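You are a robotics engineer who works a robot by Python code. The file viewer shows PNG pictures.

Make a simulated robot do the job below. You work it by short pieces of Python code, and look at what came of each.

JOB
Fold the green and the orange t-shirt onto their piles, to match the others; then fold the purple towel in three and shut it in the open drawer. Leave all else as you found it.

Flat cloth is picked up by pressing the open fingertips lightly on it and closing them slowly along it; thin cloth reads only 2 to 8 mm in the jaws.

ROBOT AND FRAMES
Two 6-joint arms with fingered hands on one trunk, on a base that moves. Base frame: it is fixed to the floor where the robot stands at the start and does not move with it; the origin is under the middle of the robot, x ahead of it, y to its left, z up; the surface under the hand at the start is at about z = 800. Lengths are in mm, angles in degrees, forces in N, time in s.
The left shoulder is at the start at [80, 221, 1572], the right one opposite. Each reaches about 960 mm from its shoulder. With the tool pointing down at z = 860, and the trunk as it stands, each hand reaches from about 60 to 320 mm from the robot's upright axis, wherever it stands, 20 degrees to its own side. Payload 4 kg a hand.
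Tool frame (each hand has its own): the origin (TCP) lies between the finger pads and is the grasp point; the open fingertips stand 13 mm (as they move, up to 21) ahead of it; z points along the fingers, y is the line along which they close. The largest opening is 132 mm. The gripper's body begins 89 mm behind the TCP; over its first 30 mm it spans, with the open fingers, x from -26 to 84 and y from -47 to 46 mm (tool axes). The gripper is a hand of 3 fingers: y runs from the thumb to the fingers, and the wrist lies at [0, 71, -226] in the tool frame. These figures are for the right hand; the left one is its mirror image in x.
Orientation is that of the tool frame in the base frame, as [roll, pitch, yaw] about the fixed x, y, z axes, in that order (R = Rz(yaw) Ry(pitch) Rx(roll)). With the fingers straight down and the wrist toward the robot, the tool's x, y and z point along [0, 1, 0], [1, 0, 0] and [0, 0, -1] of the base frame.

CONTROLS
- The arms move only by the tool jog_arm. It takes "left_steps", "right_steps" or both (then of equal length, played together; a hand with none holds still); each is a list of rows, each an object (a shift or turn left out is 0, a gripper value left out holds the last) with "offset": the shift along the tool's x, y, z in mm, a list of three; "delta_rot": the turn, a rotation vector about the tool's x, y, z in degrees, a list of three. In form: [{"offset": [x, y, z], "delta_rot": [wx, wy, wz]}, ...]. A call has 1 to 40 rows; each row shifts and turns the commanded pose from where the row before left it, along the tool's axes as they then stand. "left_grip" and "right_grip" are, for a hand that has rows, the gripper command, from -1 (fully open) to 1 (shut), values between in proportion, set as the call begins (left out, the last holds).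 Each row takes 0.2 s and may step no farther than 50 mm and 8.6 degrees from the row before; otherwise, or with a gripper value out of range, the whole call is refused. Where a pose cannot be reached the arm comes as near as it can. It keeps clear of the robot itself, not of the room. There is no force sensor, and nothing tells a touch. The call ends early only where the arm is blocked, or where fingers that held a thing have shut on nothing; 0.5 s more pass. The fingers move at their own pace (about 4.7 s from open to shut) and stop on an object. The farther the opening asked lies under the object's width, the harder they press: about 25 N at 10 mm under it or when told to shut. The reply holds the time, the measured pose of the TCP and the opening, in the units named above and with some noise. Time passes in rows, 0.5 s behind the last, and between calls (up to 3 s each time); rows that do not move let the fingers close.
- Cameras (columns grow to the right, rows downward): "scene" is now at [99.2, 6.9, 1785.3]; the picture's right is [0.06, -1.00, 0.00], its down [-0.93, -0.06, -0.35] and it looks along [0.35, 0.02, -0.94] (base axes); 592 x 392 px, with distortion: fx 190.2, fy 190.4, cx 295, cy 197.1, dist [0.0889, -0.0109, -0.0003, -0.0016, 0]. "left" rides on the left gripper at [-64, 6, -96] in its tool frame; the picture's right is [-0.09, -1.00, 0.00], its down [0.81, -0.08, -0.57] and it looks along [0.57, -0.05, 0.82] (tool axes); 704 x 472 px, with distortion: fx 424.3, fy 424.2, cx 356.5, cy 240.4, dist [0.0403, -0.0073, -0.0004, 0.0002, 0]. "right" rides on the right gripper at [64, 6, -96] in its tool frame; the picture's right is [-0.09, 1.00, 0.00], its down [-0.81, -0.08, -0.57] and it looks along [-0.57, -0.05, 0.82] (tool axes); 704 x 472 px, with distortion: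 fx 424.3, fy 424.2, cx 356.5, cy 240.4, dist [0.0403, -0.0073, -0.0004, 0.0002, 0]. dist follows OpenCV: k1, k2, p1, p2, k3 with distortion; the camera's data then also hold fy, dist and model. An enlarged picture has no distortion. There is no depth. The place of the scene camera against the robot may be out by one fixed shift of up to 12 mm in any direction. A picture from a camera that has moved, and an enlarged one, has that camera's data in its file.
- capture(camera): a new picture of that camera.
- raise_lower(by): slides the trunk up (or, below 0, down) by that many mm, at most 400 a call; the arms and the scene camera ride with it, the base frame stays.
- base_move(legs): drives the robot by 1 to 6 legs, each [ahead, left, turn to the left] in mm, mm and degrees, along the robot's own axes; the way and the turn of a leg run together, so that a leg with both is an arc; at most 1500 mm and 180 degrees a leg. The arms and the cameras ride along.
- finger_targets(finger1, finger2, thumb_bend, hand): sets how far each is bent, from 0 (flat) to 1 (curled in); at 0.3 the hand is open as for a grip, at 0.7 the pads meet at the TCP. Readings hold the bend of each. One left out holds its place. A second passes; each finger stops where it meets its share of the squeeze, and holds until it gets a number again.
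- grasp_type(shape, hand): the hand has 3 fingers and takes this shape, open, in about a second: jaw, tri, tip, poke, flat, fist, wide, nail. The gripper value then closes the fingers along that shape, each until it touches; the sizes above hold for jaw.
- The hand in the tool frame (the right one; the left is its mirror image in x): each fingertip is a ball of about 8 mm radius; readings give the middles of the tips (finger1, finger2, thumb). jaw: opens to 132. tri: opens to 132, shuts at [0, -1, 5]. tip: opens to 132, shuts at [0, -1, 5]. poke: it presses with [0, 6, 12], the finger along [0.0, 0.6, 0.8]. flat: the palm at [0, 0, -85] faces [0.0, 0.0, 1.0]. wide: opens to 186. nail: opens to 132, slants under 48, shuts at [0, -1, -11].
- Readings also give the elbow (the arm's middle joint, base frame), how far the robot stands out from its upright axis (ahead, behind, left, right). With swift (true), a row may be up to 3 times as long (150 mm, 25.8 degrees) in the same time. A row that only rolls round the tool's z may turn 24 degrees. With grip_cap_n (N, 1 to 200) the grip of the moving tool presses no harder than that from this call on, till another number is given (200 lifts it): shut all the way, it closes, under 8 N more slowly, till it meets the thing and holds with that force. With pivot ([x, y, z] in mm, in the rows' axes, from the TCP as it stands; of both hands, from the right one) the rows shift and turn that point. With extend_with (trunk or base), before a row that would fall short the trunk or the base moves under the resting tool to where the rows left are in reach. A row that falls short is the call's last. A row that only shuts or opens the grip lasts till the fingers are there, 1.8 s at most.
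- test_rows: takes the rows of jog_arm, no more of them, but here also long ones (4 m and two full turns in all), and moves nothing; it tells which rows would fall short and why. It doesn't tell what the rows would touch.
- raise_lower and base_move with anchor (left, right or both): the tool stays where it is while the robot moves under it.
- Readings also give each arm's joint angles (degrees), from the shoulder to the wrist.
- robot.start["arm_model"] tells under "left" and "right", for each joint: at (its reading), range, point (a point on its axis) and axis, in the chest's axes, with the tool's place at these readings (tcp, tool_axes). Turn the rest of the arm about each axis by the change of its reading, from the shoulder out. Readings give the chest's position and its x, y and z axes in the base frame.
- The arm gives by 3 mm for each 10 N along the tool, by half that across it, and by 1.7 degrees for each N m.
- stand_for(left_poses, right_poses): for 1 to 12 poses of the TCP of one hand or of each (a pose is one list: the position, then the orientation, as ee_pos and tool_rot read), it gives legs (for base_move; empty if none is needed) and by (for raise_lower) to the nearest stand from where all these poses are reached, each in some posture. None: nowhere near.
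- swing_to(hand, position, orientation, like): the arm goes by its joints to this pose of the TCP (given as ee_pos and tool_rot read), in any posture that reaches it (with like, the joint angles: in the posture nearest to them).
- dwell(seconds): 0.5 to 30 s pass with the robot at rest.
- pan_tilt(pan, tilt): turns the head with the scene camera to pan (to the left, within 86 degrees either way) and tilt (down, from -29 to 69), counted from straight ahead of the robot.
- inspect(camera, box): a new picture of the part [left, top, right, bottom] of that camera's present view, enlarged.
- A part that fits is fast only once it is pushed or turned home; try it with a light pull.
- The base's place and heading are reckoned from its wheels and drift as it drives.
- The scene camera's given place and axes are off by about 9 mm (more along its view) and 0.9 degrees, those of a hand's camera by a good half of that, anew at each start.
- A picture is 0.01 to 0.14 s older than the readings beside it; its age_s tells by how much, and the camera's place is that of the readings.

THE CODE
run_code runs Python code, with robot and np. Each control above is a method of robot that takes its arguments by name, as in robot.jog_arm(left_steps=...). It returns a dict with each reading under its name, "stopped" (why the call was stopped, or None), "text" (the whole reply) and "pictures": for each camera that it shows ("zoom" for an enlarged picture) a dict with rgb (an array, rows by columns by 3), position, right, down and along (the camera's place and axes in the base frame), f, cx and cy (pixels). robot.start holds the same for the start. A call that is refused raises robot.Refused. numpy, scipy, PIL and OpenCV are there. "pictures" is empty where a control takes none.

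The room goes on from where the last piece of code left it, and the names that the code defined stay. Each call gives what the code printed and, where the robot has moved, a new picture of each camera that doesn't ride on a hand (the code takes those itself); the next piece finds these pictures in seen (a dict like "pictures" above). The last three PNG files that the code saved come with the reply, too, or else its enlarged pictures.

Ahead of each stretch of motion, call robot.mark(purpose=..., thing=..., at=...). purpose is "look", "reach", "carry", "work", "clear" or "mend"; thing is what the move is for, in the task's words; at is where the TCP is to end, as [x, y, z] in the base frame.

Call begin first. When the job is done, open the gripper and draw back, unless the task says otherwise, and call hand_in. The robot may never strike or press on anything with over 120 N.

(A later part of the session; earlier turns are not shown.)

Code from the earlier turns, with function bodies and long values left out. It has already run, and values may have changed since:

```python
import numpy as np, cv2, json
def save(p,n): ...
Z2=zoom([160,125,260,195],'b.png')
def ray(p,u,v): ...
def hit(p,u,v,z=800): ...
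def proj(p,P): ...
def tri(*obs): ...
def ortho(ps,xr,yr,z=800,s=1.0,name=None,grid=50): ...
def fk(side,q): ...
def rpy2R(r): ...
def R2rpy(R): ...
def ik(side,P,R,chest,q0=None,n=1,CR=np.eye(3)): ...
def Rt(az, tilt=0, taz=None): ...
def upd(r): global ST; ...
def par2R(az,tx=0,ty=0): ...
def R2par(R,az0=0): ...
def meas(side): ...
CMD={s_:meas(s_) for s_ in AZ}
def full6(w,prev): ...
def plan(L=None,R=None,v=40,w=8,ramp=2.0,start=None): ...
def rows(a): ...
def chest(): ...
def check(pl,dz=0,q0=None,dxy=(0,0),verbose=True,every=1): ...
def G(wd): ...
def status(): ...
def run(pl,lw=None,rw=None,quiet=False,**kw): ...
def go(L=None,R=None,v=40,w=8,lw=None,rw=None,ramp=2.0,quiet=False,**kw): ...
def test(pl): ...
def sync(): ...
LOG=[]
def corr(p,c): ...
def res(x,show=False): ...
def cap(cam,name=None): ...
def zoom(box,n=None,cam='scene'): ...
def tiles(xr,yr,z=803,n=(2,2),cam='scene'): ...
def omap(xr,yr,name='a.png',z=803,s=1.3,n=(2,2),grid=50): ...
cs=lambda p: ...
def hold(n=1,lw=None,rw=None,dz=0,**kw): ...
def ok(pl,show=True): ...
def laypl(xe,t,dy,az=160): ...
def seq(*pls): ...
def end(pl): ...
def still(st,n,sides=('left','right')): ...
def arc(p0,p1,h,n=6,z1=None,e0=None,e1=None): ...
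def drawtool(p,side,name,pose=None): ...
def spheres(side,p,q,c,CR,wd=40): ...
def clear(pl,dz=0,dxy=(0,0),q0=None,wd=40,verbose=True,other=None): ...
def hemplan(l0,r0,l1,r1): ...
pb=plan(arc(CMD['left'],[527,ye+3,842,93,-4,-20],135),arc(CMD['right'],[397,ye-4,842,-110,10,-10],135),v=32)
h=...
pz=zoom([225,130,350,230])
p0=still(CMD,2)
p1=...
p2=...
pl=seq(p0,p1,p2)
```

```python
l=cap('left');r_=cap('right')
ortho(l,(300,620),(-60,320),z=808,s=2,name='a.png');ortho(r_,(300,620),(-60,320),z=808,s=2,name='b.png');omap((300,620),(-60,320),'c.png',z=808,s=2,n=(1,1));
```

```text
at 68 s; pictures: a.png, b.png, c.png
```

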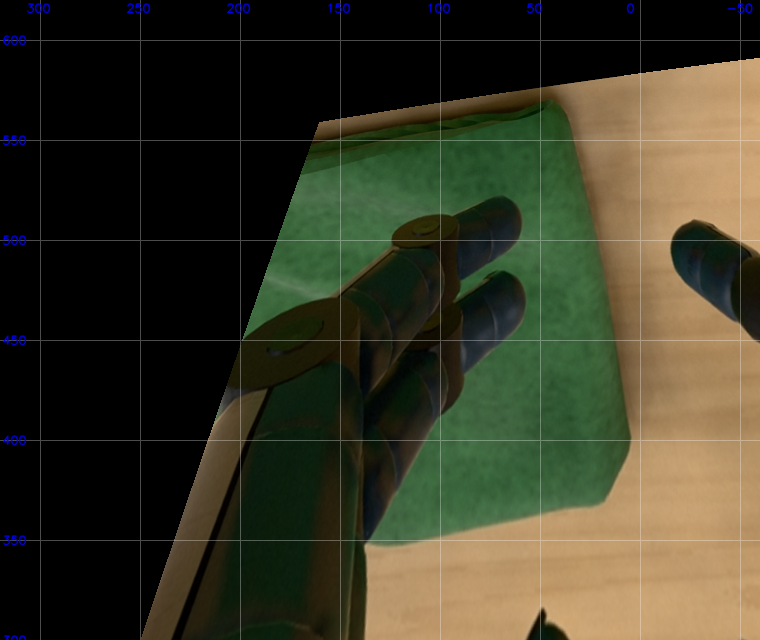

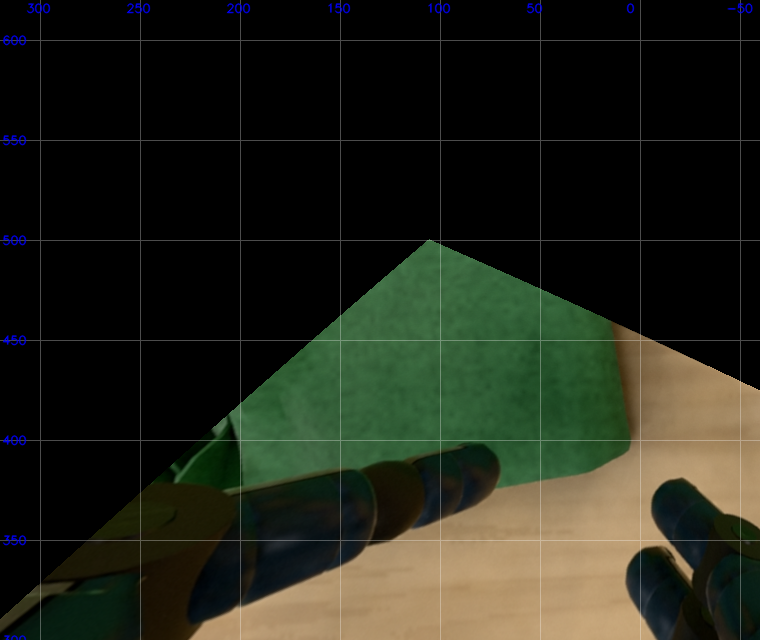

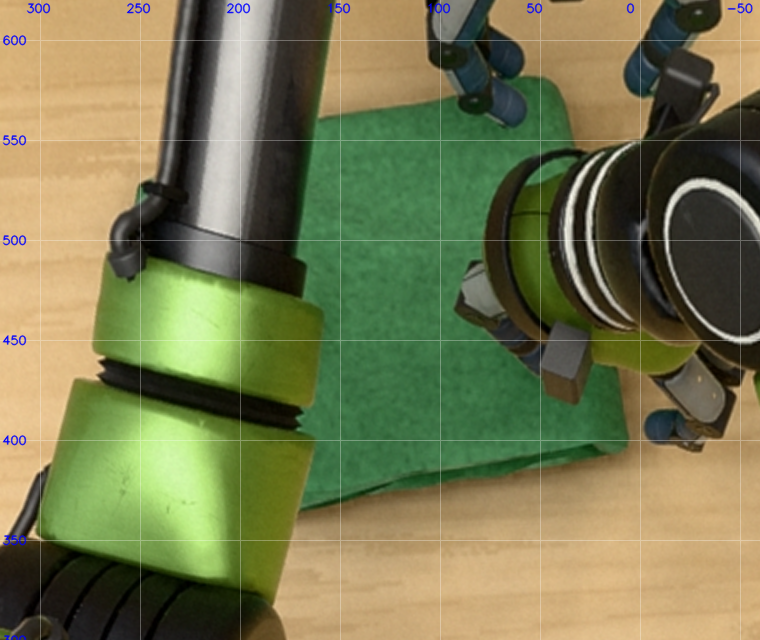

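```python
def placeplan(bx,by,azl,azr,t0,t1,dz=0):
    hd=np.radians(4); n=np.array([np.cos(hd),np.sin(hd)]); e=np.array([-n[1],n[0]]); c=np.array([337,527.])
    out={}
    for s_,sg,az in(('left',1,azl),('right',-1,azr)):
        a=c+128*n+sg*63*e; b=c-78*n+sg*63*e
        out[s_]=np.array([np.r_[a+(b-a)*u,1075+(868-1075)*u,az,t0+(t1-t0)*u,-sg*4] for u in np.linspace(0,1,6)])
    return out
q0={'left':[0,10,0,90,10,-70,160],'right':[-40,10,0,90,20,-100,20]}
for bx,by in[(-130,300),(-180,300),(-180,380),(-230,380)]:
  for dz in (0,80):
    for t0,t1 in[(30,25),(40,35)]:
        print(bx,by,dz,t0,t1); clear(placeplan(bx,by,172,-22,t0,t1),dz=dz,dxy=(bx,by),q0=q0,wd=15,verbose=2)
```

```text
-130 300 0 30 25
clearance 22 at row 0 of 5 parts [6, 7] ikerr 15.9 at 0
   left [ 17. -33. 128.  25. -69. 123.] [ 31.   8. 133.  50. -49. 161.]
   right [ -50.   10.   83.   21. -115.   66.] [ -37.   42.   99.   22. -103.   74.]
-130 300 0 40 35
clearance 21 at row 0 of 5 parts [6, 7] ikerr 0.0 at 4
   left [ 18. -36. 125.  31. -56. 102.] [ 37.   1. 132.  70. -43. 155.]
   right [ -55.    6.   90.   13. -114.   62.] [-40.  38. 102.  14. -96.  74.]
-130 300 80 30 25
clearance 22 at row 0 of 5 parts [6, 7] ikerr 0.0 at 4
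   left [ 17. -31. 114.  28. -57. 109.] [ 31.   1. 122.  61. -42. 154.]
   right [ -50.    9.   78.   20. -110.   62.] [-37.  38.  88.  21. -91.  69.]
-130 300 80 40 35
clearance 21 at row 0 of 5 parts [6, 7] ikerr 0.0 at 3
   left [ 18. -33. 110.  38. -44.  85.] [ 37.  -5. 121.  83. -36. 145.]
   right [ -55.    5.   85.   13. -104.   60.] [-40.  32.  92.  13. -83.  71.]
-180 300 0 30 25
clearance 22 at row 0 of 5 parts [6, 7] ikerr 0.0 at 0
   left [ 15. -25. 119.  24. -66. 133.] [ 24.  14. 126.  43. -46. 162.]
   right [ -46.   15.   70.   21. -114.   61.] [ -34.   49.   92.   22. -103.   69.]
-180 300 0 40 35
clearance 21 at row 0 of 5 parts [6, 7] ikerr 0.0 at 5
   left [ 16. -29. 121.  29. -53. 112.] [ 28.   8. 126.  63. -39. 156.]
   right [ -49.   11.   79.   14. -110.   58.] [-37.  43.  96.  14. -96.  69.]
-180 300 80 30 25
clearance 22 at row 0 of 5 parts [6, 7] ikerr 0.0 at 4
   left [ 15. -24. 110.  27. -54. 118.] [ 24.   8. 115.  54. -37. 155.]
   right [ -46.   14.   65.   20. -105.   57.] [-34.  45.  80.  22. -91.  64.]
-180 300 80 40 35
clearance 21 at row 0 of 5 parts [6, 7] ikerr 0.0 at 3
   left [ 16. -27. 107.  35. -42.  92.] [ 28.   2. 114.  79. -33. 147.]
   right [ -49.   10.   74.   13. -100.   56.] [-37.  38.  85.  14. -83.  65.]
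-180 380 0 30 25
clearance 22 at row 0 of 5 parts [6, 7] ikerr 27.2 at 0
   left [  3. -29. 122.  12. -65. 160.] [  4.  12. 129.  18. -34. 171.]
   right [ -38.    7.   84.   22. -115.   58.] [ -28.   40.  103.   23. -108.   63.]
-180 380 0 40 35
clearance 21 at row 0 of 5 parts [6, 7] ikerr 5.8 at 0
   left [  3. -33. 123.  14. -50. 144.] [  4.   6. 128.  34. -18. 168.]
   right [ -42.    2.   91.   15. -115.   54.] [ -30.   37.  107.   16. -100.   62.]
-180 380 80 30 25
clearance 22 at row 0 of 5 parts [6, 7] ikerr 0.0 at 3
   left [  3. -27. 112.  14. -51. 150.] [  4.   6. 118.  28. -22. 167.]
   right [ -38.    6.   78.   21. -113.   54.] [-28.  38.  92.  22. -96.  58.]
-180 380 80 40 35
clearance 21 at row 0 of 5 parts [6, 7] ikerr 0.0 at 4
   left [  3. -30. 108.  18. -37. 103.] [  4.   0. 117.  73. -11. 162.]
   right [ -42.    1.   86.   15. -107.   51.] [-30.  32.  96.  15. -87.  58.]
-230 380 0 30 25
clearance 22 at row 0 of 5 parts [6, 7] ikerr 9.3 at 1
   left [  2. -20. 112.  12. -61. 163.] [  3.  19. 122.  16. -37. 170.]
   right [ -34.   13.   69.   22. -115.   53.] [ -26.   49.   95.   23. -108.   59.]
-230 380 0 40 35
clearance 21 at row 0 of 5 parts [6, 7] ikerr 0.0 at 3
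   left [  2. -25. 115.  14. -48. 151.] [  3.  13. 121.  27. -21. 167.]
   right [ -37.    8.   79.   16. -112.   50.] [ -27.   43.  100.   16. -100.   58.]
-230 380 80 30 25
clearance 22 at row 0 of 5 parts [6, 7] ikerr 0.0 at 4
   left [  2. -20. 105.  14. -49. 154.] [  3.  13. 110.  24. -24. 167.]
   right [ -34.   12.   64.   20. -108.   49.] [-26.  45.  83.  22. -96.  54.]
-230 380 80 40 35
clearance 21 at row 0 of 5 parts [6, 7] ikerr 0.0 at 0
   left [  2. -23. 104.  18. -36. 119.] [  3.   8. 110.  58. -11. 162.]
   right [ -37.    7.   74.   15. -102.   48.] [-27.  38.  88.  16. -87.  54.]
at 68 s; pictures: none, as the robot has not moved
```

```python
l0,r0=(90,-3,7),(-104,5,7)
pa=plan([[540,52,850,*l0],[540,53,817.5,*l0]],[[412,29,850,*r0],[412,30,817.5,*r0]],v=22)
clear(pa,wd=48)
if ok(pa):
    run(pa,lw=48,rw=48); hold(9,lw=0,rw=0)
    cap('left','a.png');cap('right','b.png');zoom([225,130,350,230],'c.png');
```

```text
clearance 18 at row 6 of 6 parts [6, 7] ikerr 0.0 at 0
left pose [540.1, 51.9, 819.2, 90.2, -2.9, 7.1] d [0.1, -1.1, 1.7, 0.2, 0.1, 0.1] w 48.0 bend [0.56, 0.56, 0.55] q [-15.0, 17.0, 83.0, 32.0, -92.0, 110.0]
right pose [411.3, 29.2, 818.9, -104.0, 5.2, 6.8] d [-0.7, -0.8, 1.4, 0.0, 0.2, -0.2] w 48.5 bend [0.56, 0.56, 0.55] q [-28.0, -8.0, 108.0, 35.0, -67.0, 127.0]
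t 69.2 chest [1.8, -0.4, 1382.0] base [0.2, -0.9, -0.1]
left pose [540.1, 53.1, 819.2, 90.2, -2.9, 7.2] d [0.1, 0.1, 1.7, 0.2, 0.1, 0.2] w 12.5 bend [0.61, 0.63, 0.71] q [-15.0, 16.0, 83.0, 32.0, -92.0, 110.0]
right pose [411.7, 30.0, 817.5, -104.1, 5.3, 7.0] d [-0.3, 0.0, 0.0, -0.1, 0.3, 0.0] w 12.0 bend [0.74, 0.74, 0.59] q [-28.0, -8.0, 108.0, 35.0, -67.0, 126.0]
t 73.7 chest [2.0, 0.1, 1381.7] base [0.2, -0.9, -0.1]
at 74 s; pictures: scene, a.png, b.png, c.png
```

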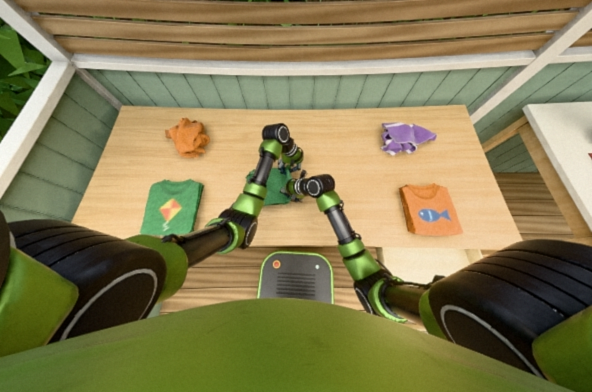

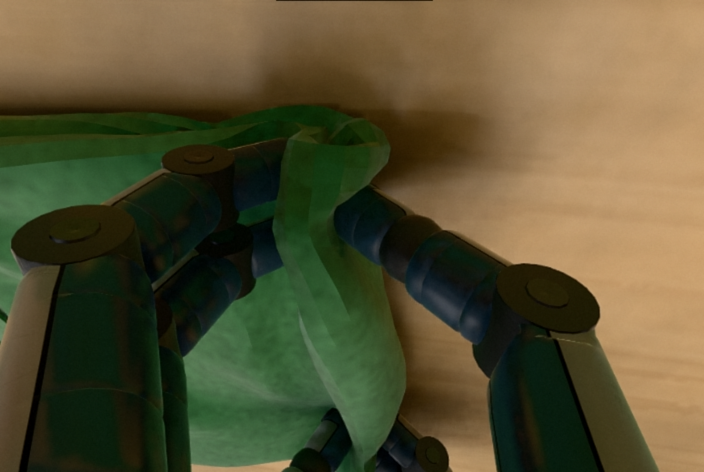

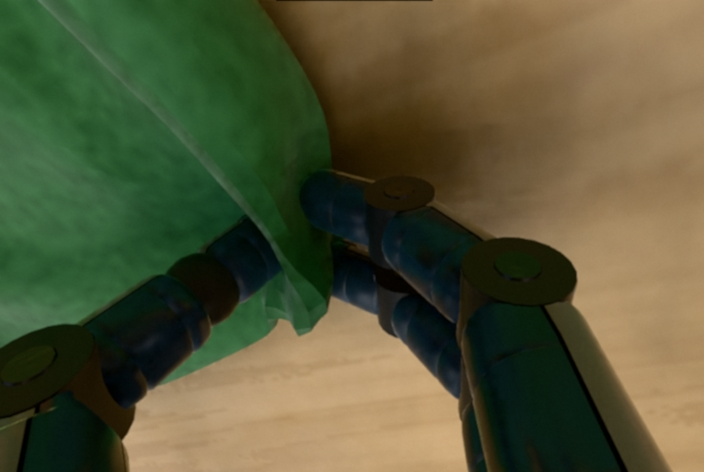

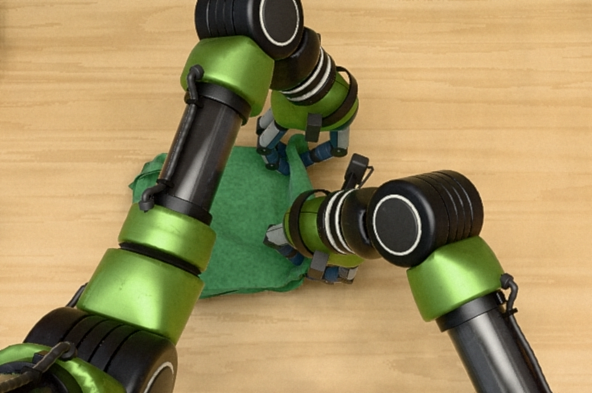

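```python
def pair(c,z,hd,half,daz,tn,te=(0,0)):
    # hd: heading of the line from right to left hand; tn: lean toward hd-90; te: leans along the line
    e=np.array([np.cos(np.radians(hd)),np.sin(np.radians(hd))]); n=np.array([e[1],-e[0]]); c=np.array(c,float)
    L=np.r_[c+half*e,z,hd+daz[0],tn*n+te[0]*e]; R=np.r_[c-half*e,z,hd+daz[1],tn*n+te[1]*e]
    return L.tolist(),R.tolist()
daz=(90-10.2,-104-10.2)
W=[pair((474,55),870,10.2,65,daz,-3,(-3,6)),pair((490,90),960,13,65,daz,6,(-4,6)),pair((540,130),1050,32,65,daz,18,(-4,6)),pair((610,160),1078,62,65,daz,30,(-4,6)),pair((685,176),1080,94,65,(daz[0]-2,daz[1]),40,(-4,6))]
pl=plan([w[0] for w in W],[w[1] for w in W],v=28,w=6)
clear(pl,wd=12,verbose=2)
if ok(pl):
    robot.mark(purpose='carry',thing='green t-shirt',at=[260,590,868])
    run(pl)
    cap('left','a.png');cap('right','b.png');zoom([190,60,350,200],'c.png');
```

```text
clearance 18 at row 0 of 25 parts [6, 7] ikerr 3.8 at 18
   left [ -15.   12.   82.   14. -108.  109.] [ 14.  24. 117.  59. -50. 164.]
   right [ -40.   -7.   80.   16. -115.   50.] [-28.  43. 117.  35. -67. 143.]
right hand would fall short: row 17 (row 17: joint 5 at its end (1 is at the shoulder); short by 16.0 mm and 5.0 degrees; another posture of the arm reaches the last pose; with extend_with the robot looks for a place from which the rows are in reach)
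at 74 s; pictures: scene
```

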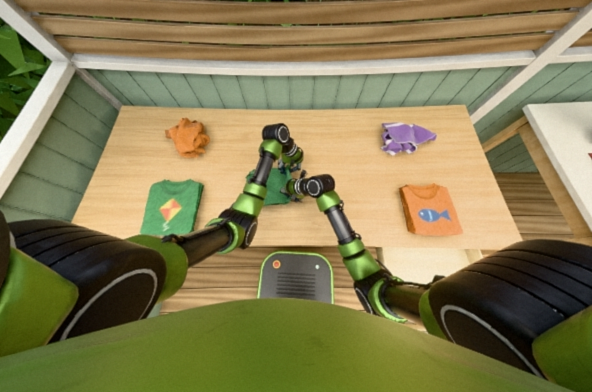

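```python
W=[pair((474,55),870,10.2,65,daz,-3,(-3,6)),pair((492,90),960,13,65,daz,8,(-4,7)),pair((555,130),1050,32,65,daz,24,(-4,9)),pair((630,160),1078,62,65,daz,38,(-4,9)),pair((685,176),1080,94,65,(daz[0]-2,daz[1]),43,(-4,6))]
pl=plan([w[0] for w in W],[w[1] for w in W],v=28,w=6)
clear(pl,wd=12,verbose=2)
if ok(pl):
    robot.mark(purpose='carry',thing='green t-shirt',at=[260,590,868])
    run(pl)
    cap('left','a.png');cap('right','b.png');zoom([190,60,350,200],'c.png');
```

```text
clearance 18 at row 0 of 26 parts [6, 7] ikerr 0.0 at 23
   left [ -15.   10.   82.   15. -107.  109.] [ 15.  23. 117.  63. -45. 163.]
   right [ -42.   -7.   83.   10. -111.   49.] [-28.  41. 117.  35. -67. 143.]
left pose [679.6, 241.3, 1079.0, 172.0, 43.3, -1.2] d [-0.9, 0.5, -1.0, 0.2, 0.1, -0.2] w 11.0 bend [0.63, 0.64, 0.72] q [5.0, 9.0, 118.0, 15.0, -46.0, 164.0]
right pose [687.4, 112.6, 1079.9, -19.8, 42.7, 9.0] d [-2.1, 1.4, -0.1, 0.4, 0.2, 0.1] w 11.0 bend [0.74, 0.74, 0.6] q [-28.0, 40.0, 85.0, 18.0, -111.0, 49.0]
t 80.3 chest [4.0, 1.3, 1381.7] base [0.2, -0.9, -0.1]
at 80 s; pictures: scene, a.png, b.png, c.png
```

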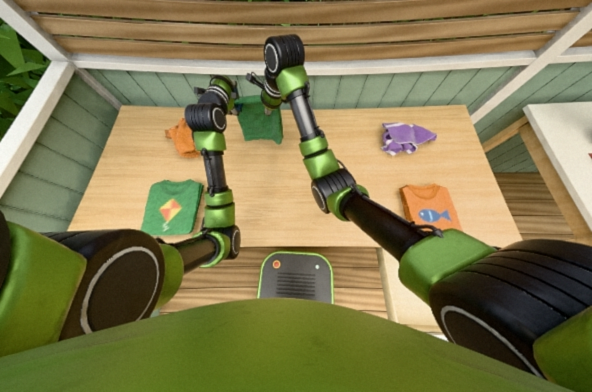

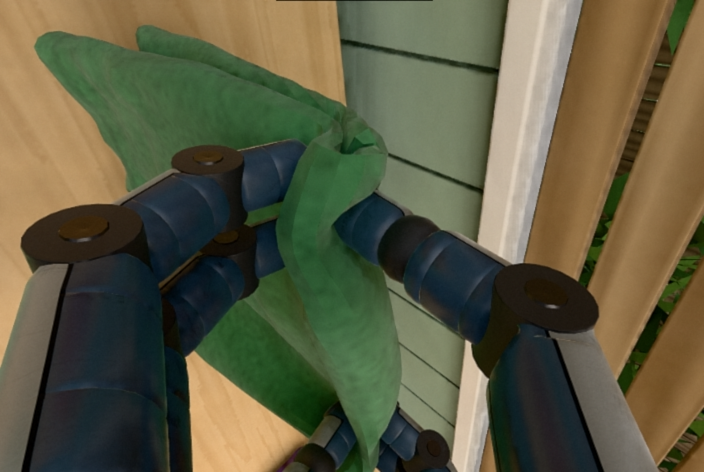

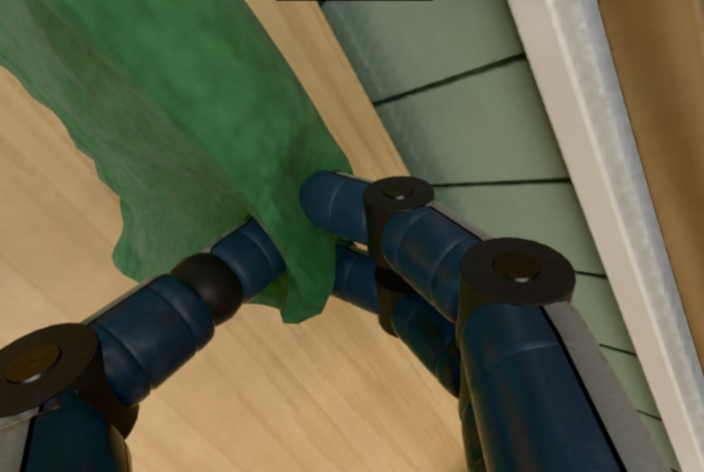

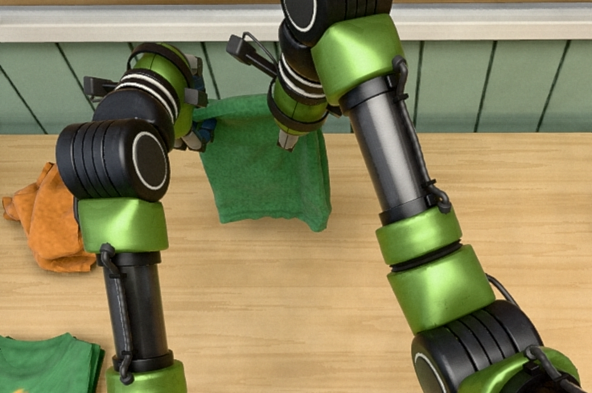

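```python
pz=zoom([190,60,350,200]); l=[p for p in LOG if p['cam']=='left'][-1]; r_=[p for p in LOG if p['cam']=='right'][-1]
print(tri((pz,222,222),(l,40,40)), tri((pz,318,231),(r_,116,262)))
for i,p in enumerate(LOG):
    if p['cam']!='scene': print(i,p['cam'],p['st']['clock'],p['position'].round(),p['along'].round(2))
ims=[p for p in LOG if p['cam']!='scene' and 58<p['st']['clock']<59]
ortho(ims[0],(-2200,200),(-1200,1200),z=0,s=0.35,name='a.png',grid=200); ortho(ims[1],(-2200,200),(-1200,1200),z=0,s=0.35,name='b.png',grid=200);
```

```text
(array([656.5, 264.2, 871.4]), [1.0, 1.0]) (array([640.5, 110.9, 879.3]), [2.5, 2.5])
0 left 6.4 [ 665.  305. 1188.] [-0.14 -0.55 -0.82]
1 right 6.4 [ 684. -264. 1187.] [-0.16  0.56 -0.82]
3 left 9.1 [665. 305. 998.] [-0.14 -0.55 -0.82]
4 right 9.1 [ 684. -263.  998.] [-0.16  0.55 -0.82]
5 left 11.0 [667. 312. 917.] [-0.15 -0.56 -0.81]
6 right 11.0 [ 689. -243.  909.] [-0.16  0.55 -0.82]
7 left 13.6 [667. 312. 918.] [-0.14 -0.56 -0.81]
8 right 13.6 [ 689. -243.  910.] [-0.16  0.55 -0.82]
9 left 15.9 [ 675.  314. 1061.] [-0.15 -0.56 -0.81]
10 right 15.9 [ 695. -244. 1053.] [-0.16  0.55 -0.82]
11 left 19.6 [ 733.  315. 1296.] [ 0.06 -0.56 -0.82]
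12 right 19.6 [ 756. -245. 1289.] [ 0.05  0.55 -0.83]
13 left 25.9 [347. 275. 924.] [ 0.17 -0.57 -0.8 ]
14 right 25.9 [ 378. -286.  918.] [ 0.1   0.55 -0.83]
16 left 33.4 [726. 188. 986.] [-0.33 -0.48 -0.81]
17 right 33.4 [ 639. -278.  978.] [-0.16  0.54 -0.82]
19 left 39.1 [707. 195. 917.] [-0.24 -0.53 -0.81]
20 right 39.1 [ 621. -273.  910.] [-0.1   0.56 -0.82]
22 left 42.6 [413. 182. 933.] [ 0.13 -0.55 -0.82]
23 right 42.6 [ 511. -278.  920.] [ 0.21  0.56 -0.8 ]
25 left 47.6 [ 528.  318. 1030.] [-0.53 -0.25 -0.81]
26 right 47.6 [ 463. -251. 1023.] [-0.24  0.52 -0.82]
28 left 56.0 [ 618. -201.  916.] [-0.62 -0.08 -0.78]
29 right 56.0 [ 468. -246.  915.] [-0.46  0.24 -0.86]
30 left 58.4 [ 6.080e+02 -1.000e+00  1.057e+03] [-0.63 -0.21 -0.75]
31 right 58.4 [ 452.  -55. 1065.] [-0.41  0.17 -0.89]
32 left 61.4 [598. 210. 928.] [-0.63 -0.35 -0.69]
33 right 61.4 [436. 147. 947.] [-0.36  0.09 -0.93]
34 left 67.7 [607.  39. 982.] [-0.62 -0.09 -0.78]
35 right 67.7 [452. -17. 981.] [-0.46  0.24 -0.85]
36 left 67.7 [607.  39. 982.] [-0.62 -0.09 -0.78]
37 right 67.7 [452. -17. 981.] [-0.46  0.24 -0.85]
39 left 73.7 [610.  47. 917.] [-0.62  0.05 -0.78]
40 right 73.7 [463.  -7. 913.] [-0.46  0.29 -0.84]
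41 left 80.3 [ 612.  308. 1153.] [ 0.53 -0.6  -0.6 ]
42 right 80.3 [ 643.  155. 1177.] [ 0.4  -0.38 -0.83]
at 80 s; pictures: a.png, b.png
```

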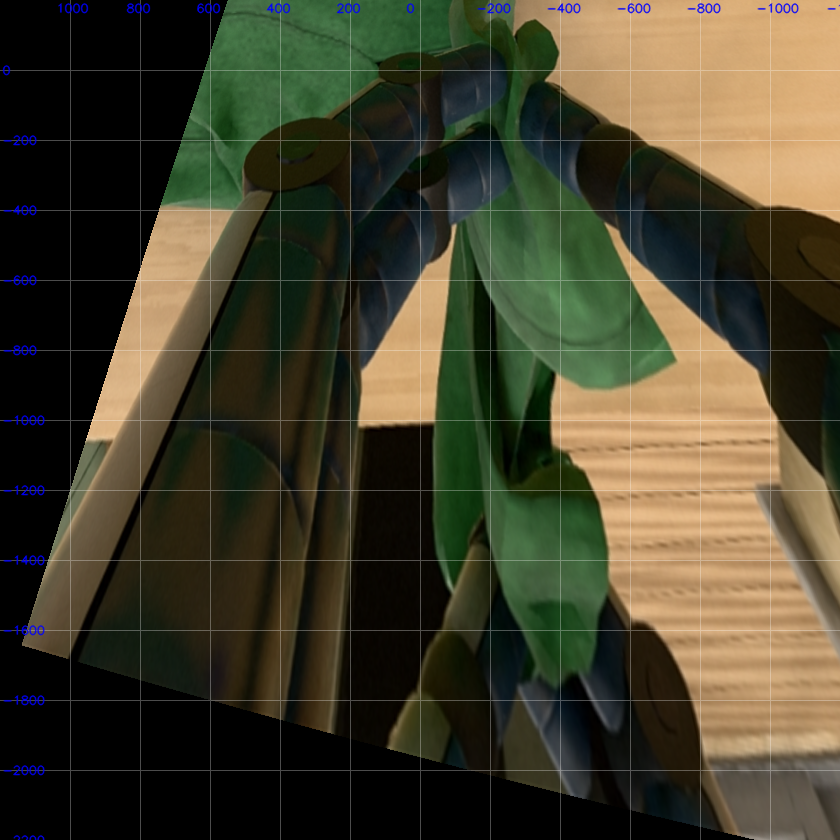

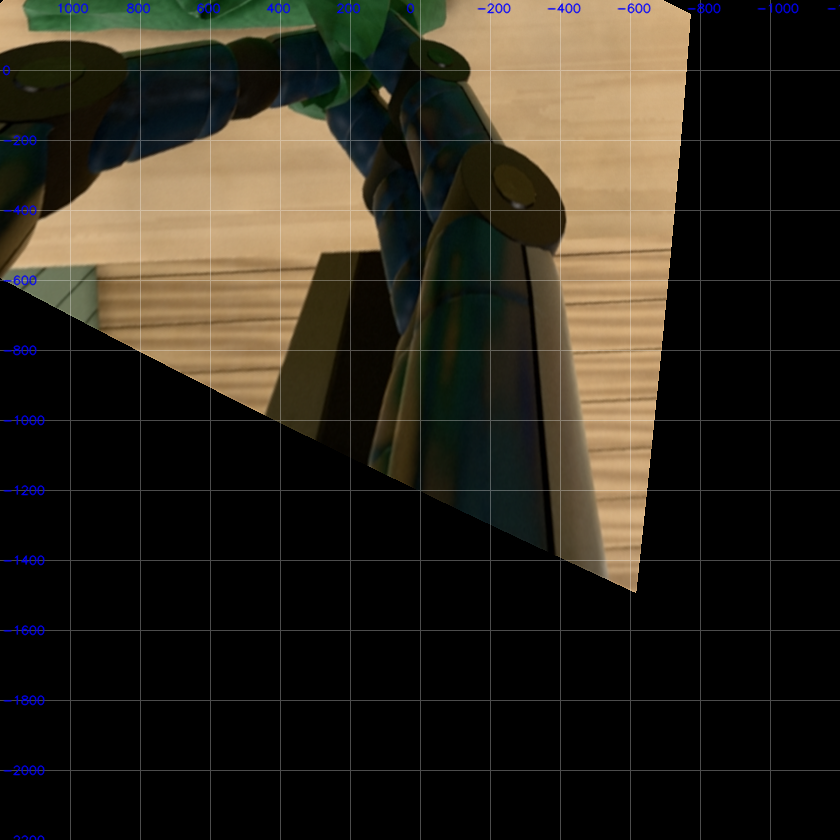

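```python
def base(legs,**kw):
    r=upd(robot.base_move(legs=legs,**kw)); 
    if r['stopped']: print('STOPPED',r['stopped'])
    sync(); status(); return r
r=base([[-220,360,0]])
cap('left','a.png');cap('right','b.png');omap((120,620),(330,760),'c.png',z=838,s=1.8,n=(1,1));
```

```text
left pose [461.0, 612.1, 1079.3, 172.1, 43.3, -1.1] d [0.0, 0.0, 0.0, 0.0, 0.0, 0.0] w 11.0 bend [0.63, 0.64, 0.72] q [5.0, 9.0, 118.0, 15.0, -46.0, 164.0]
right pose [469.4, 483.6, 1079.6, -19.7, 42.6, 9.1] d [0.0, 0.0, 0.0, 0.0, 0.0, 0.0] w 11.0 bend [0.74, 0.74, 0.6] q [-28.0, 40.0, 85.0, 18.0, -111.0, 49.0]
t 83.8 chest [-213.8, 370.4, 1381.7] base [-219.8, 370.0, 0.2]
at 84 s; pictures: scene, a.png, b.png, c.png
```

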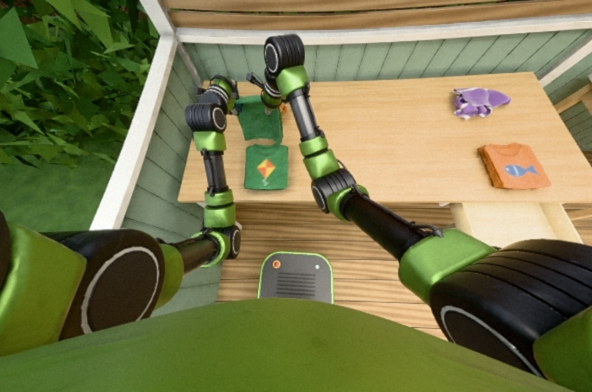

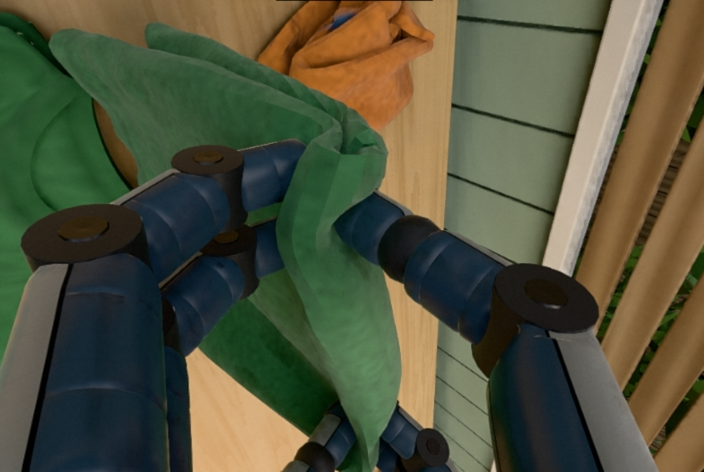

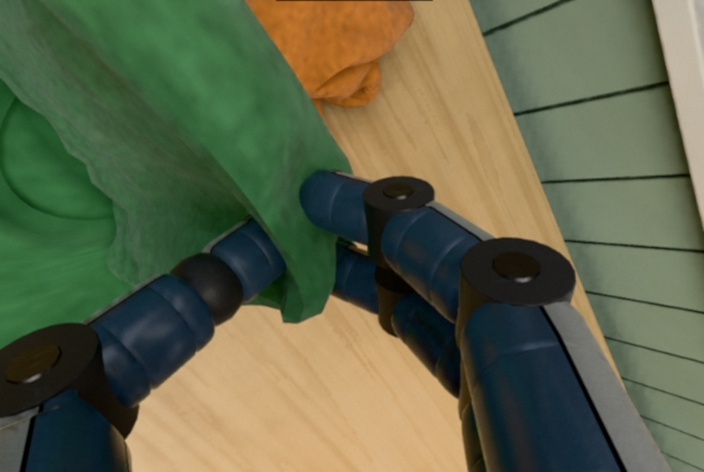

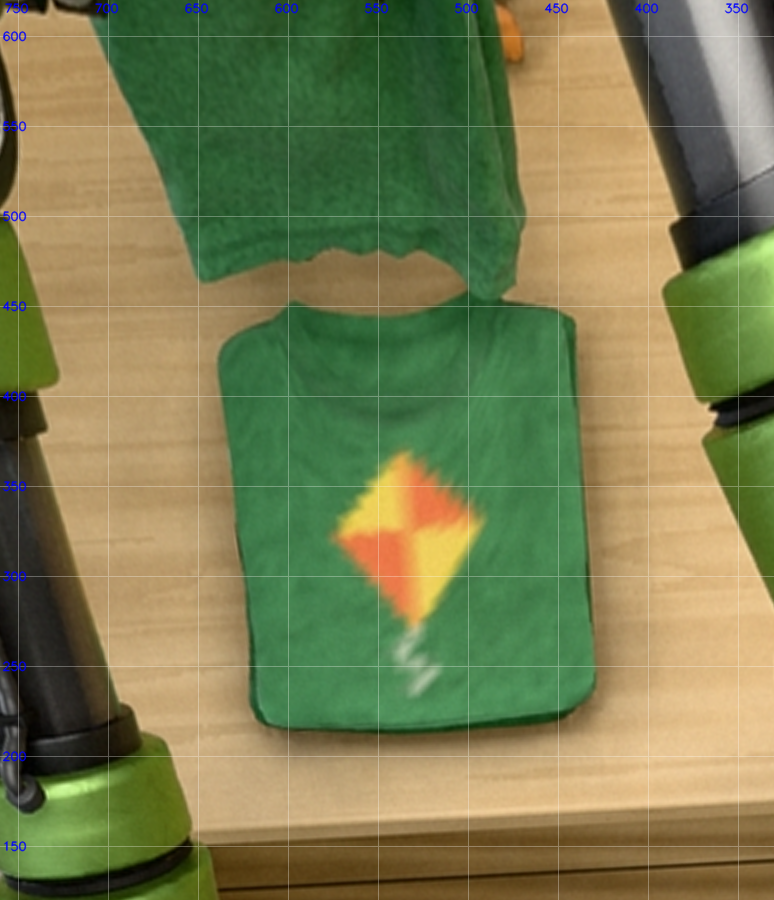

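```python
daz=(CMD['left'][3]-93.7,CMD['right'][3]-93.7)
W=[pair((500,538),1045,93.5,64.5,daz,43,(-4,6)),pair((440,534),1010,93.5,64.5,daz,41,(-4,6)),pair((340,529),935,93.5,64.5,daz,38,(-4,6)),pair((275,525),885,93.5,64.5,daz,36,(-4,6)),pair((250,523.5),872,93.5,64.5,daz,35,(-4,6))]
pl=plan([w[0] for w in W],[w[1] for w in W],v=22,w=6)
clear(pl,wd=12,verbose=2)
if ok(pl):
    robot.mark(purpose='carry',thing='green t-shirt',at=[246,588,872])
    run(pl)
    cap('left','a.png');cap('right','b.png');omap((120,620),(330,760),'c.png',z=848,s=1.8,n=(1,1));
```

```text
clearance 23 at row 4 of 19 parts [6, 7] ikerr 0.0 at 9
   left [  3. -28. 108.  15. -45. 146.] [  5.  12. 122.  30. -21. 163.]
   right [ -38.    6.   75.   17. -110.   45.] [-26.  43. 104.  19. -99.  57.]
left pose [246.2, 587.5, 872.6, 172.0, 35.2, -1.6] d [0.1, -0.4, 0.6, 0.2, 0.0, 0.3] w 11.5 bend [0.63, 0.64, 0.72] q [3.0, -29.0, 122.0, 28.0, -20.0, 148.0]
right pose [253.9, 459.3, 872.3, -19.9, 34.5, 8.1] d [-0.0, 0.2, 0.3, -0.0, -0.1, -0.0] w 11.0 bend [0.74, 0.74, 0.6] q [-38.0, 5.0, 104.0, 19.0, -100.0, 56.0]
t 89.5 chest [-216.4, 370.3, 1381.7] base [-219.8, 370.0, 0.2]
at 90 s; pictures: scene, a.png, b.png, c.png
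```

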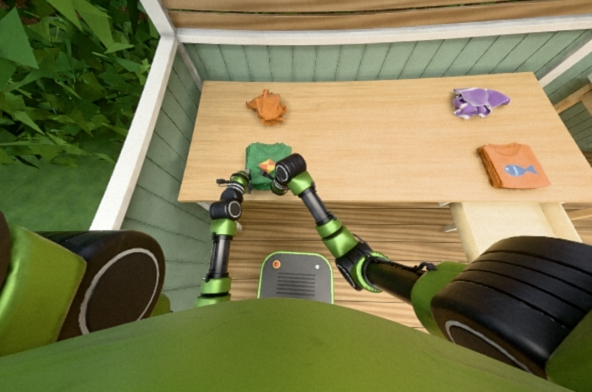

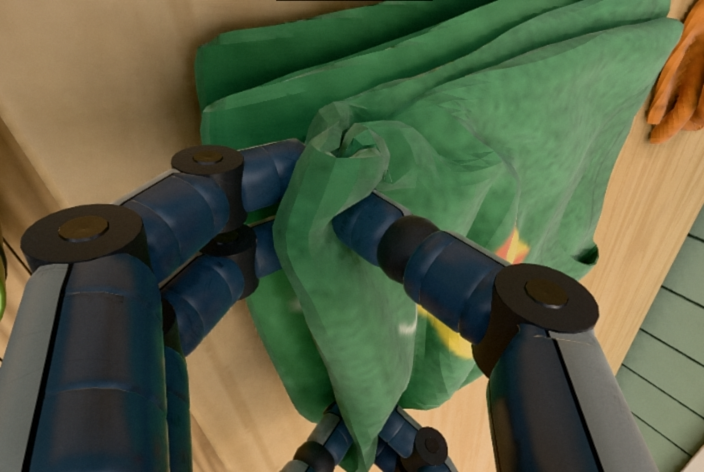

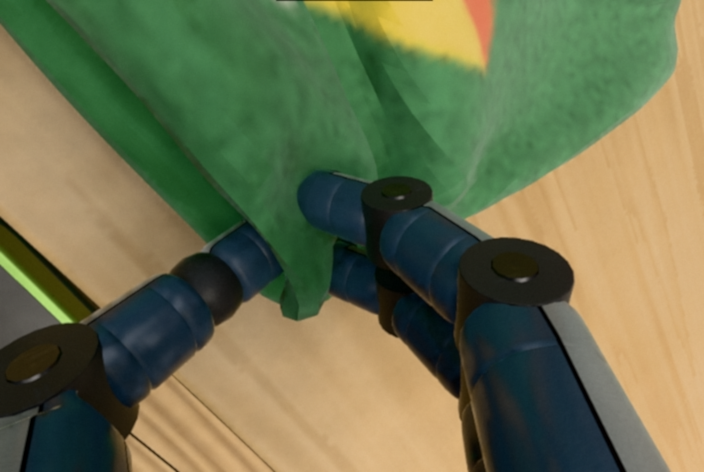

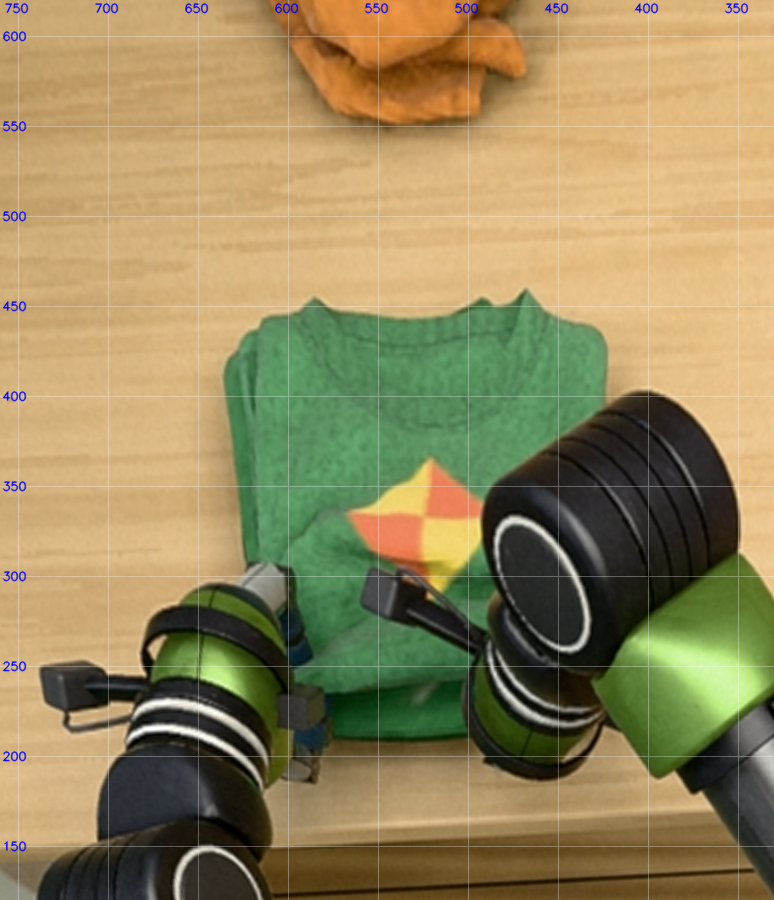

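```python
W=[pair((231,526),869,93.5,65.5,daz,36,(-4,6))]
p0=plan([w[0] for w in W],[w[1] for w in W],v=10,w=6,ramp=1)
e=end(p0); p1=still(e,5)
W=[pair((212,525),873,93.5,66,daz,36,(-4,6)),pair((200,525),900,93.5,68,daz,34,(-4,6))]
p2=plan([w[0] for w in W],[w[1] for w in W],v=12,w=6,ramp=1,start=e)
print(ok(seq(p0,p1,p2))); clear(seq(p0,p1,p2),verbose=2);
```

```text
True
clearance 23 at row 0 of 14 parts [6, 7] ikerr 0.0 at 9
   left [  4. -36. 121.  30. -25. 134.] [  7. -28. 131.  41. -19. 146.]
   right [ -43.    1.  103.   17. -104.   56.] [-38.   6. 113.  19. -98.  62.]
at 90 s; pictures: scene
```

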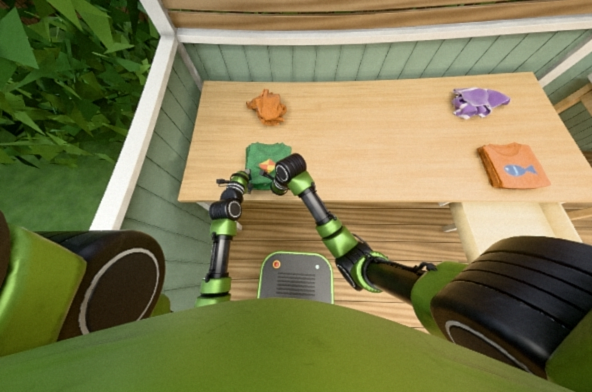

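```python
run(p0,quiet=True)
robot.mark(purpose='clear',thing='green t-shirt',at=[196,593,900])
run(seq(still(CMD,4),p2),lw=42,rw=42)
cap('left','a.png');cap('right','b.png');omap((120,620),(330,760),'c.png',z=848,s=1.8,n=(1,1));
```

```text
left pose [195.2, 592.5, 900.2, 172.0, 34.2, -1.8] d [-0.6, -0.4, 0.2, 0.2, -0.0, 0.1] w 42.0 bend [0.57, 0.57, 0.57] q [6.0, -37.0, 131.0, 32.0, -24.0, 144.0]
right pose [204.0, 457.6, 899.8, -20.0, 33.7, 7.9] d [-0.2, 0.5, -0.2, -0.1, 0.1, -0.2] w 42.0 bend [0.57, 0.58, 0.57] q [-43.0, 1.0, 114.0, 19.0, -104.0, 63.0]
t 94.8 chest [-217.1, 370.2, 1381.7] base [-219.8, 370.0, 0.2]
at 95 s; pictures: scene, a.png, b.png, c.png
```

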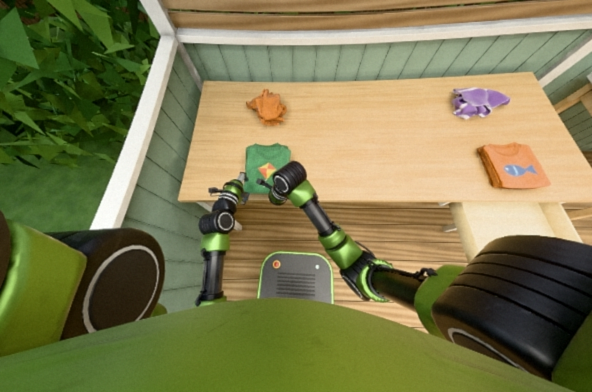

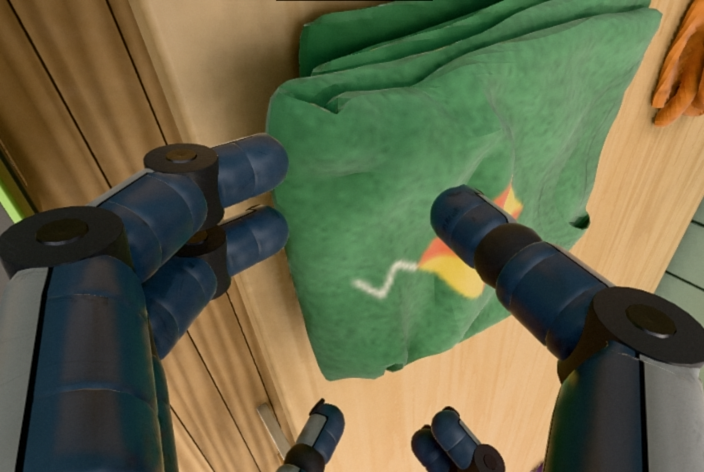

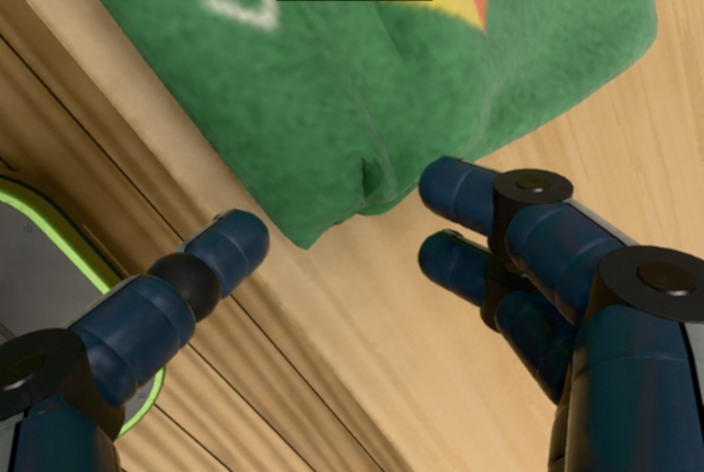

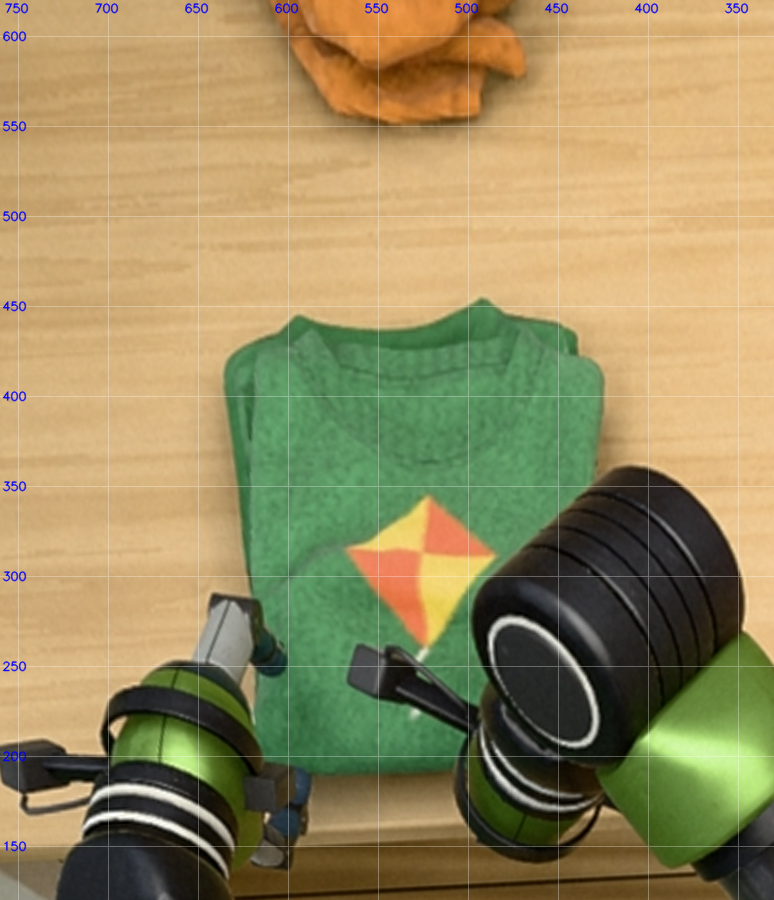

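```python
O1=zoom([238,82,298,130],'a.png')
omap((520,860),(400,740),'b.png',z=830,s=2.6,n=(1,1))
ortho(cs(Z2),(520,860),(400,740),z=830,s=2.6,name='c.png');
```

```text
at 95 s; pictures: a.png, b.png, c.png
```

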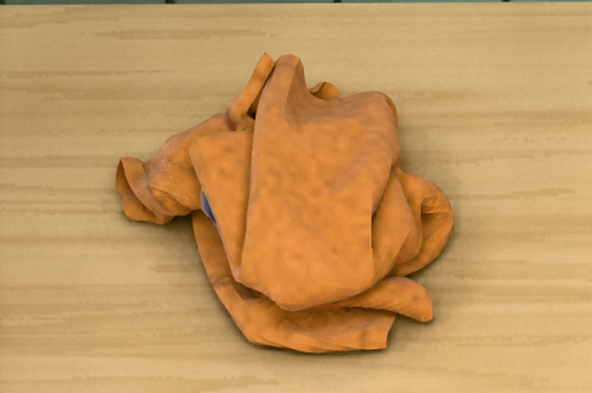

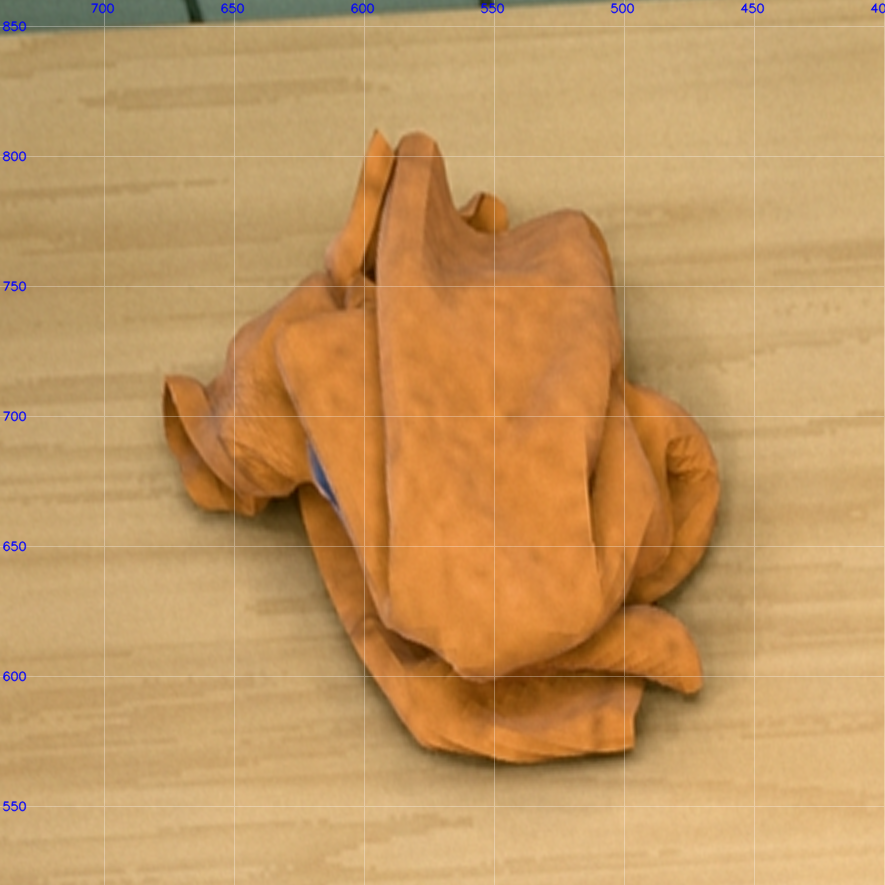

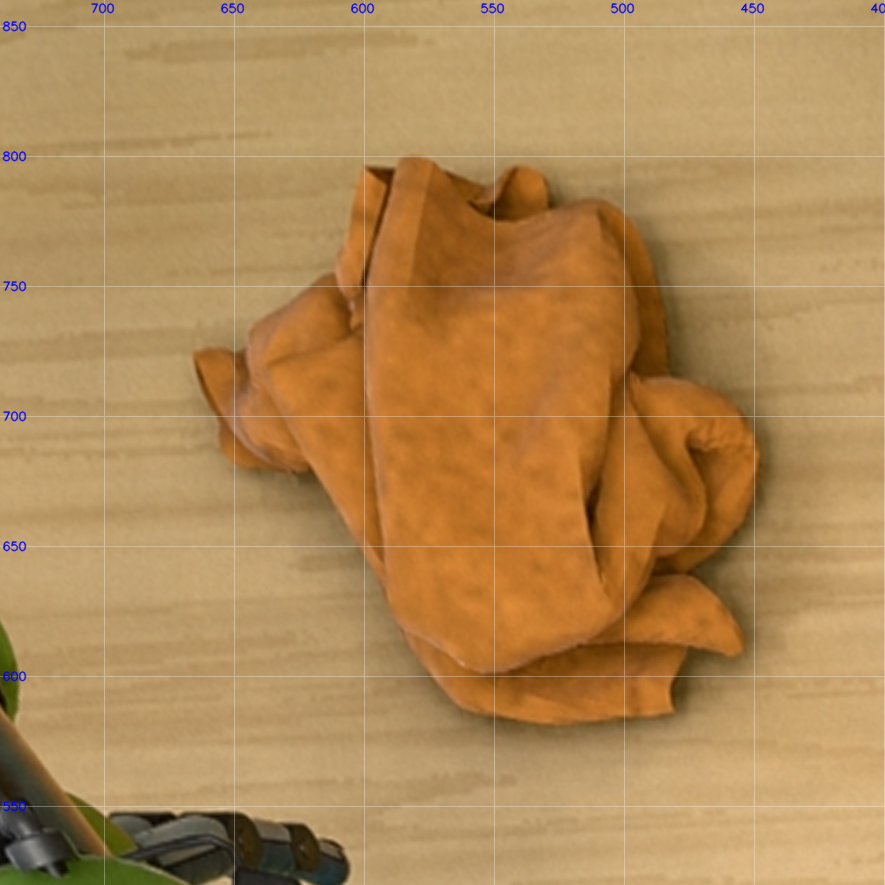

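```python
pl=plan([[260,615,960,168,28,0],[470,690,1010,160,5,0]],[[265,425,960,-45,35,6],[400,340,1010,-140,5,0]],v=40)
clear(pl,verbose=2)
if ok(pl):
    robot.mark(purpose='reach',thing='orange t-shirt',at=[680,690,1010])
    run(pl,quiet=True); base([[200,40,0]])
    cap('left','a.png');cap('right','b.png');omap((150,860),(300,780),'c.png',z=845,s=1.4,n=(2,1));
```

```text
clearance 28 at row 0 of 18 parts [6, 7] ikerr 0.0 at 8
   left [  7. -36.  90.  22. -82. 142.] [ 13.  32. 135.  34. -25. 153.]
   right [ -42.    2.  101.   13. -104.   62.] [-17.  25. 118.  30. -81. 160.]
left pose [666.8, 733.3, 1009.7, 160.3, 4.9, 0.1] d [0.0, 0.0, 0.0, 0.0, 0.0, 0.0] w 42.0 bend [0.57, 0.57, 0.57] q [13.0, 31.0, 92.0, 22.0, -83.0, 151.0]
right pose [598.4, 383.6, 1009.7, -139.7, 4.9, -0.1] d [0.0, 0.0, 0.0, 0.0, 0.0, 0.0] w 42.0 bend [0.57, 0.58, 0.57] q [-17.0, 24.0, 103.0, 13.0, -85.0, 160.0]
t 101.6 chest [-16.1, 410.2, 1381.7] base [-19.7, 407.8, 0.5]
at 102 s; pictures: scene, a.png, b.png, c.png
```

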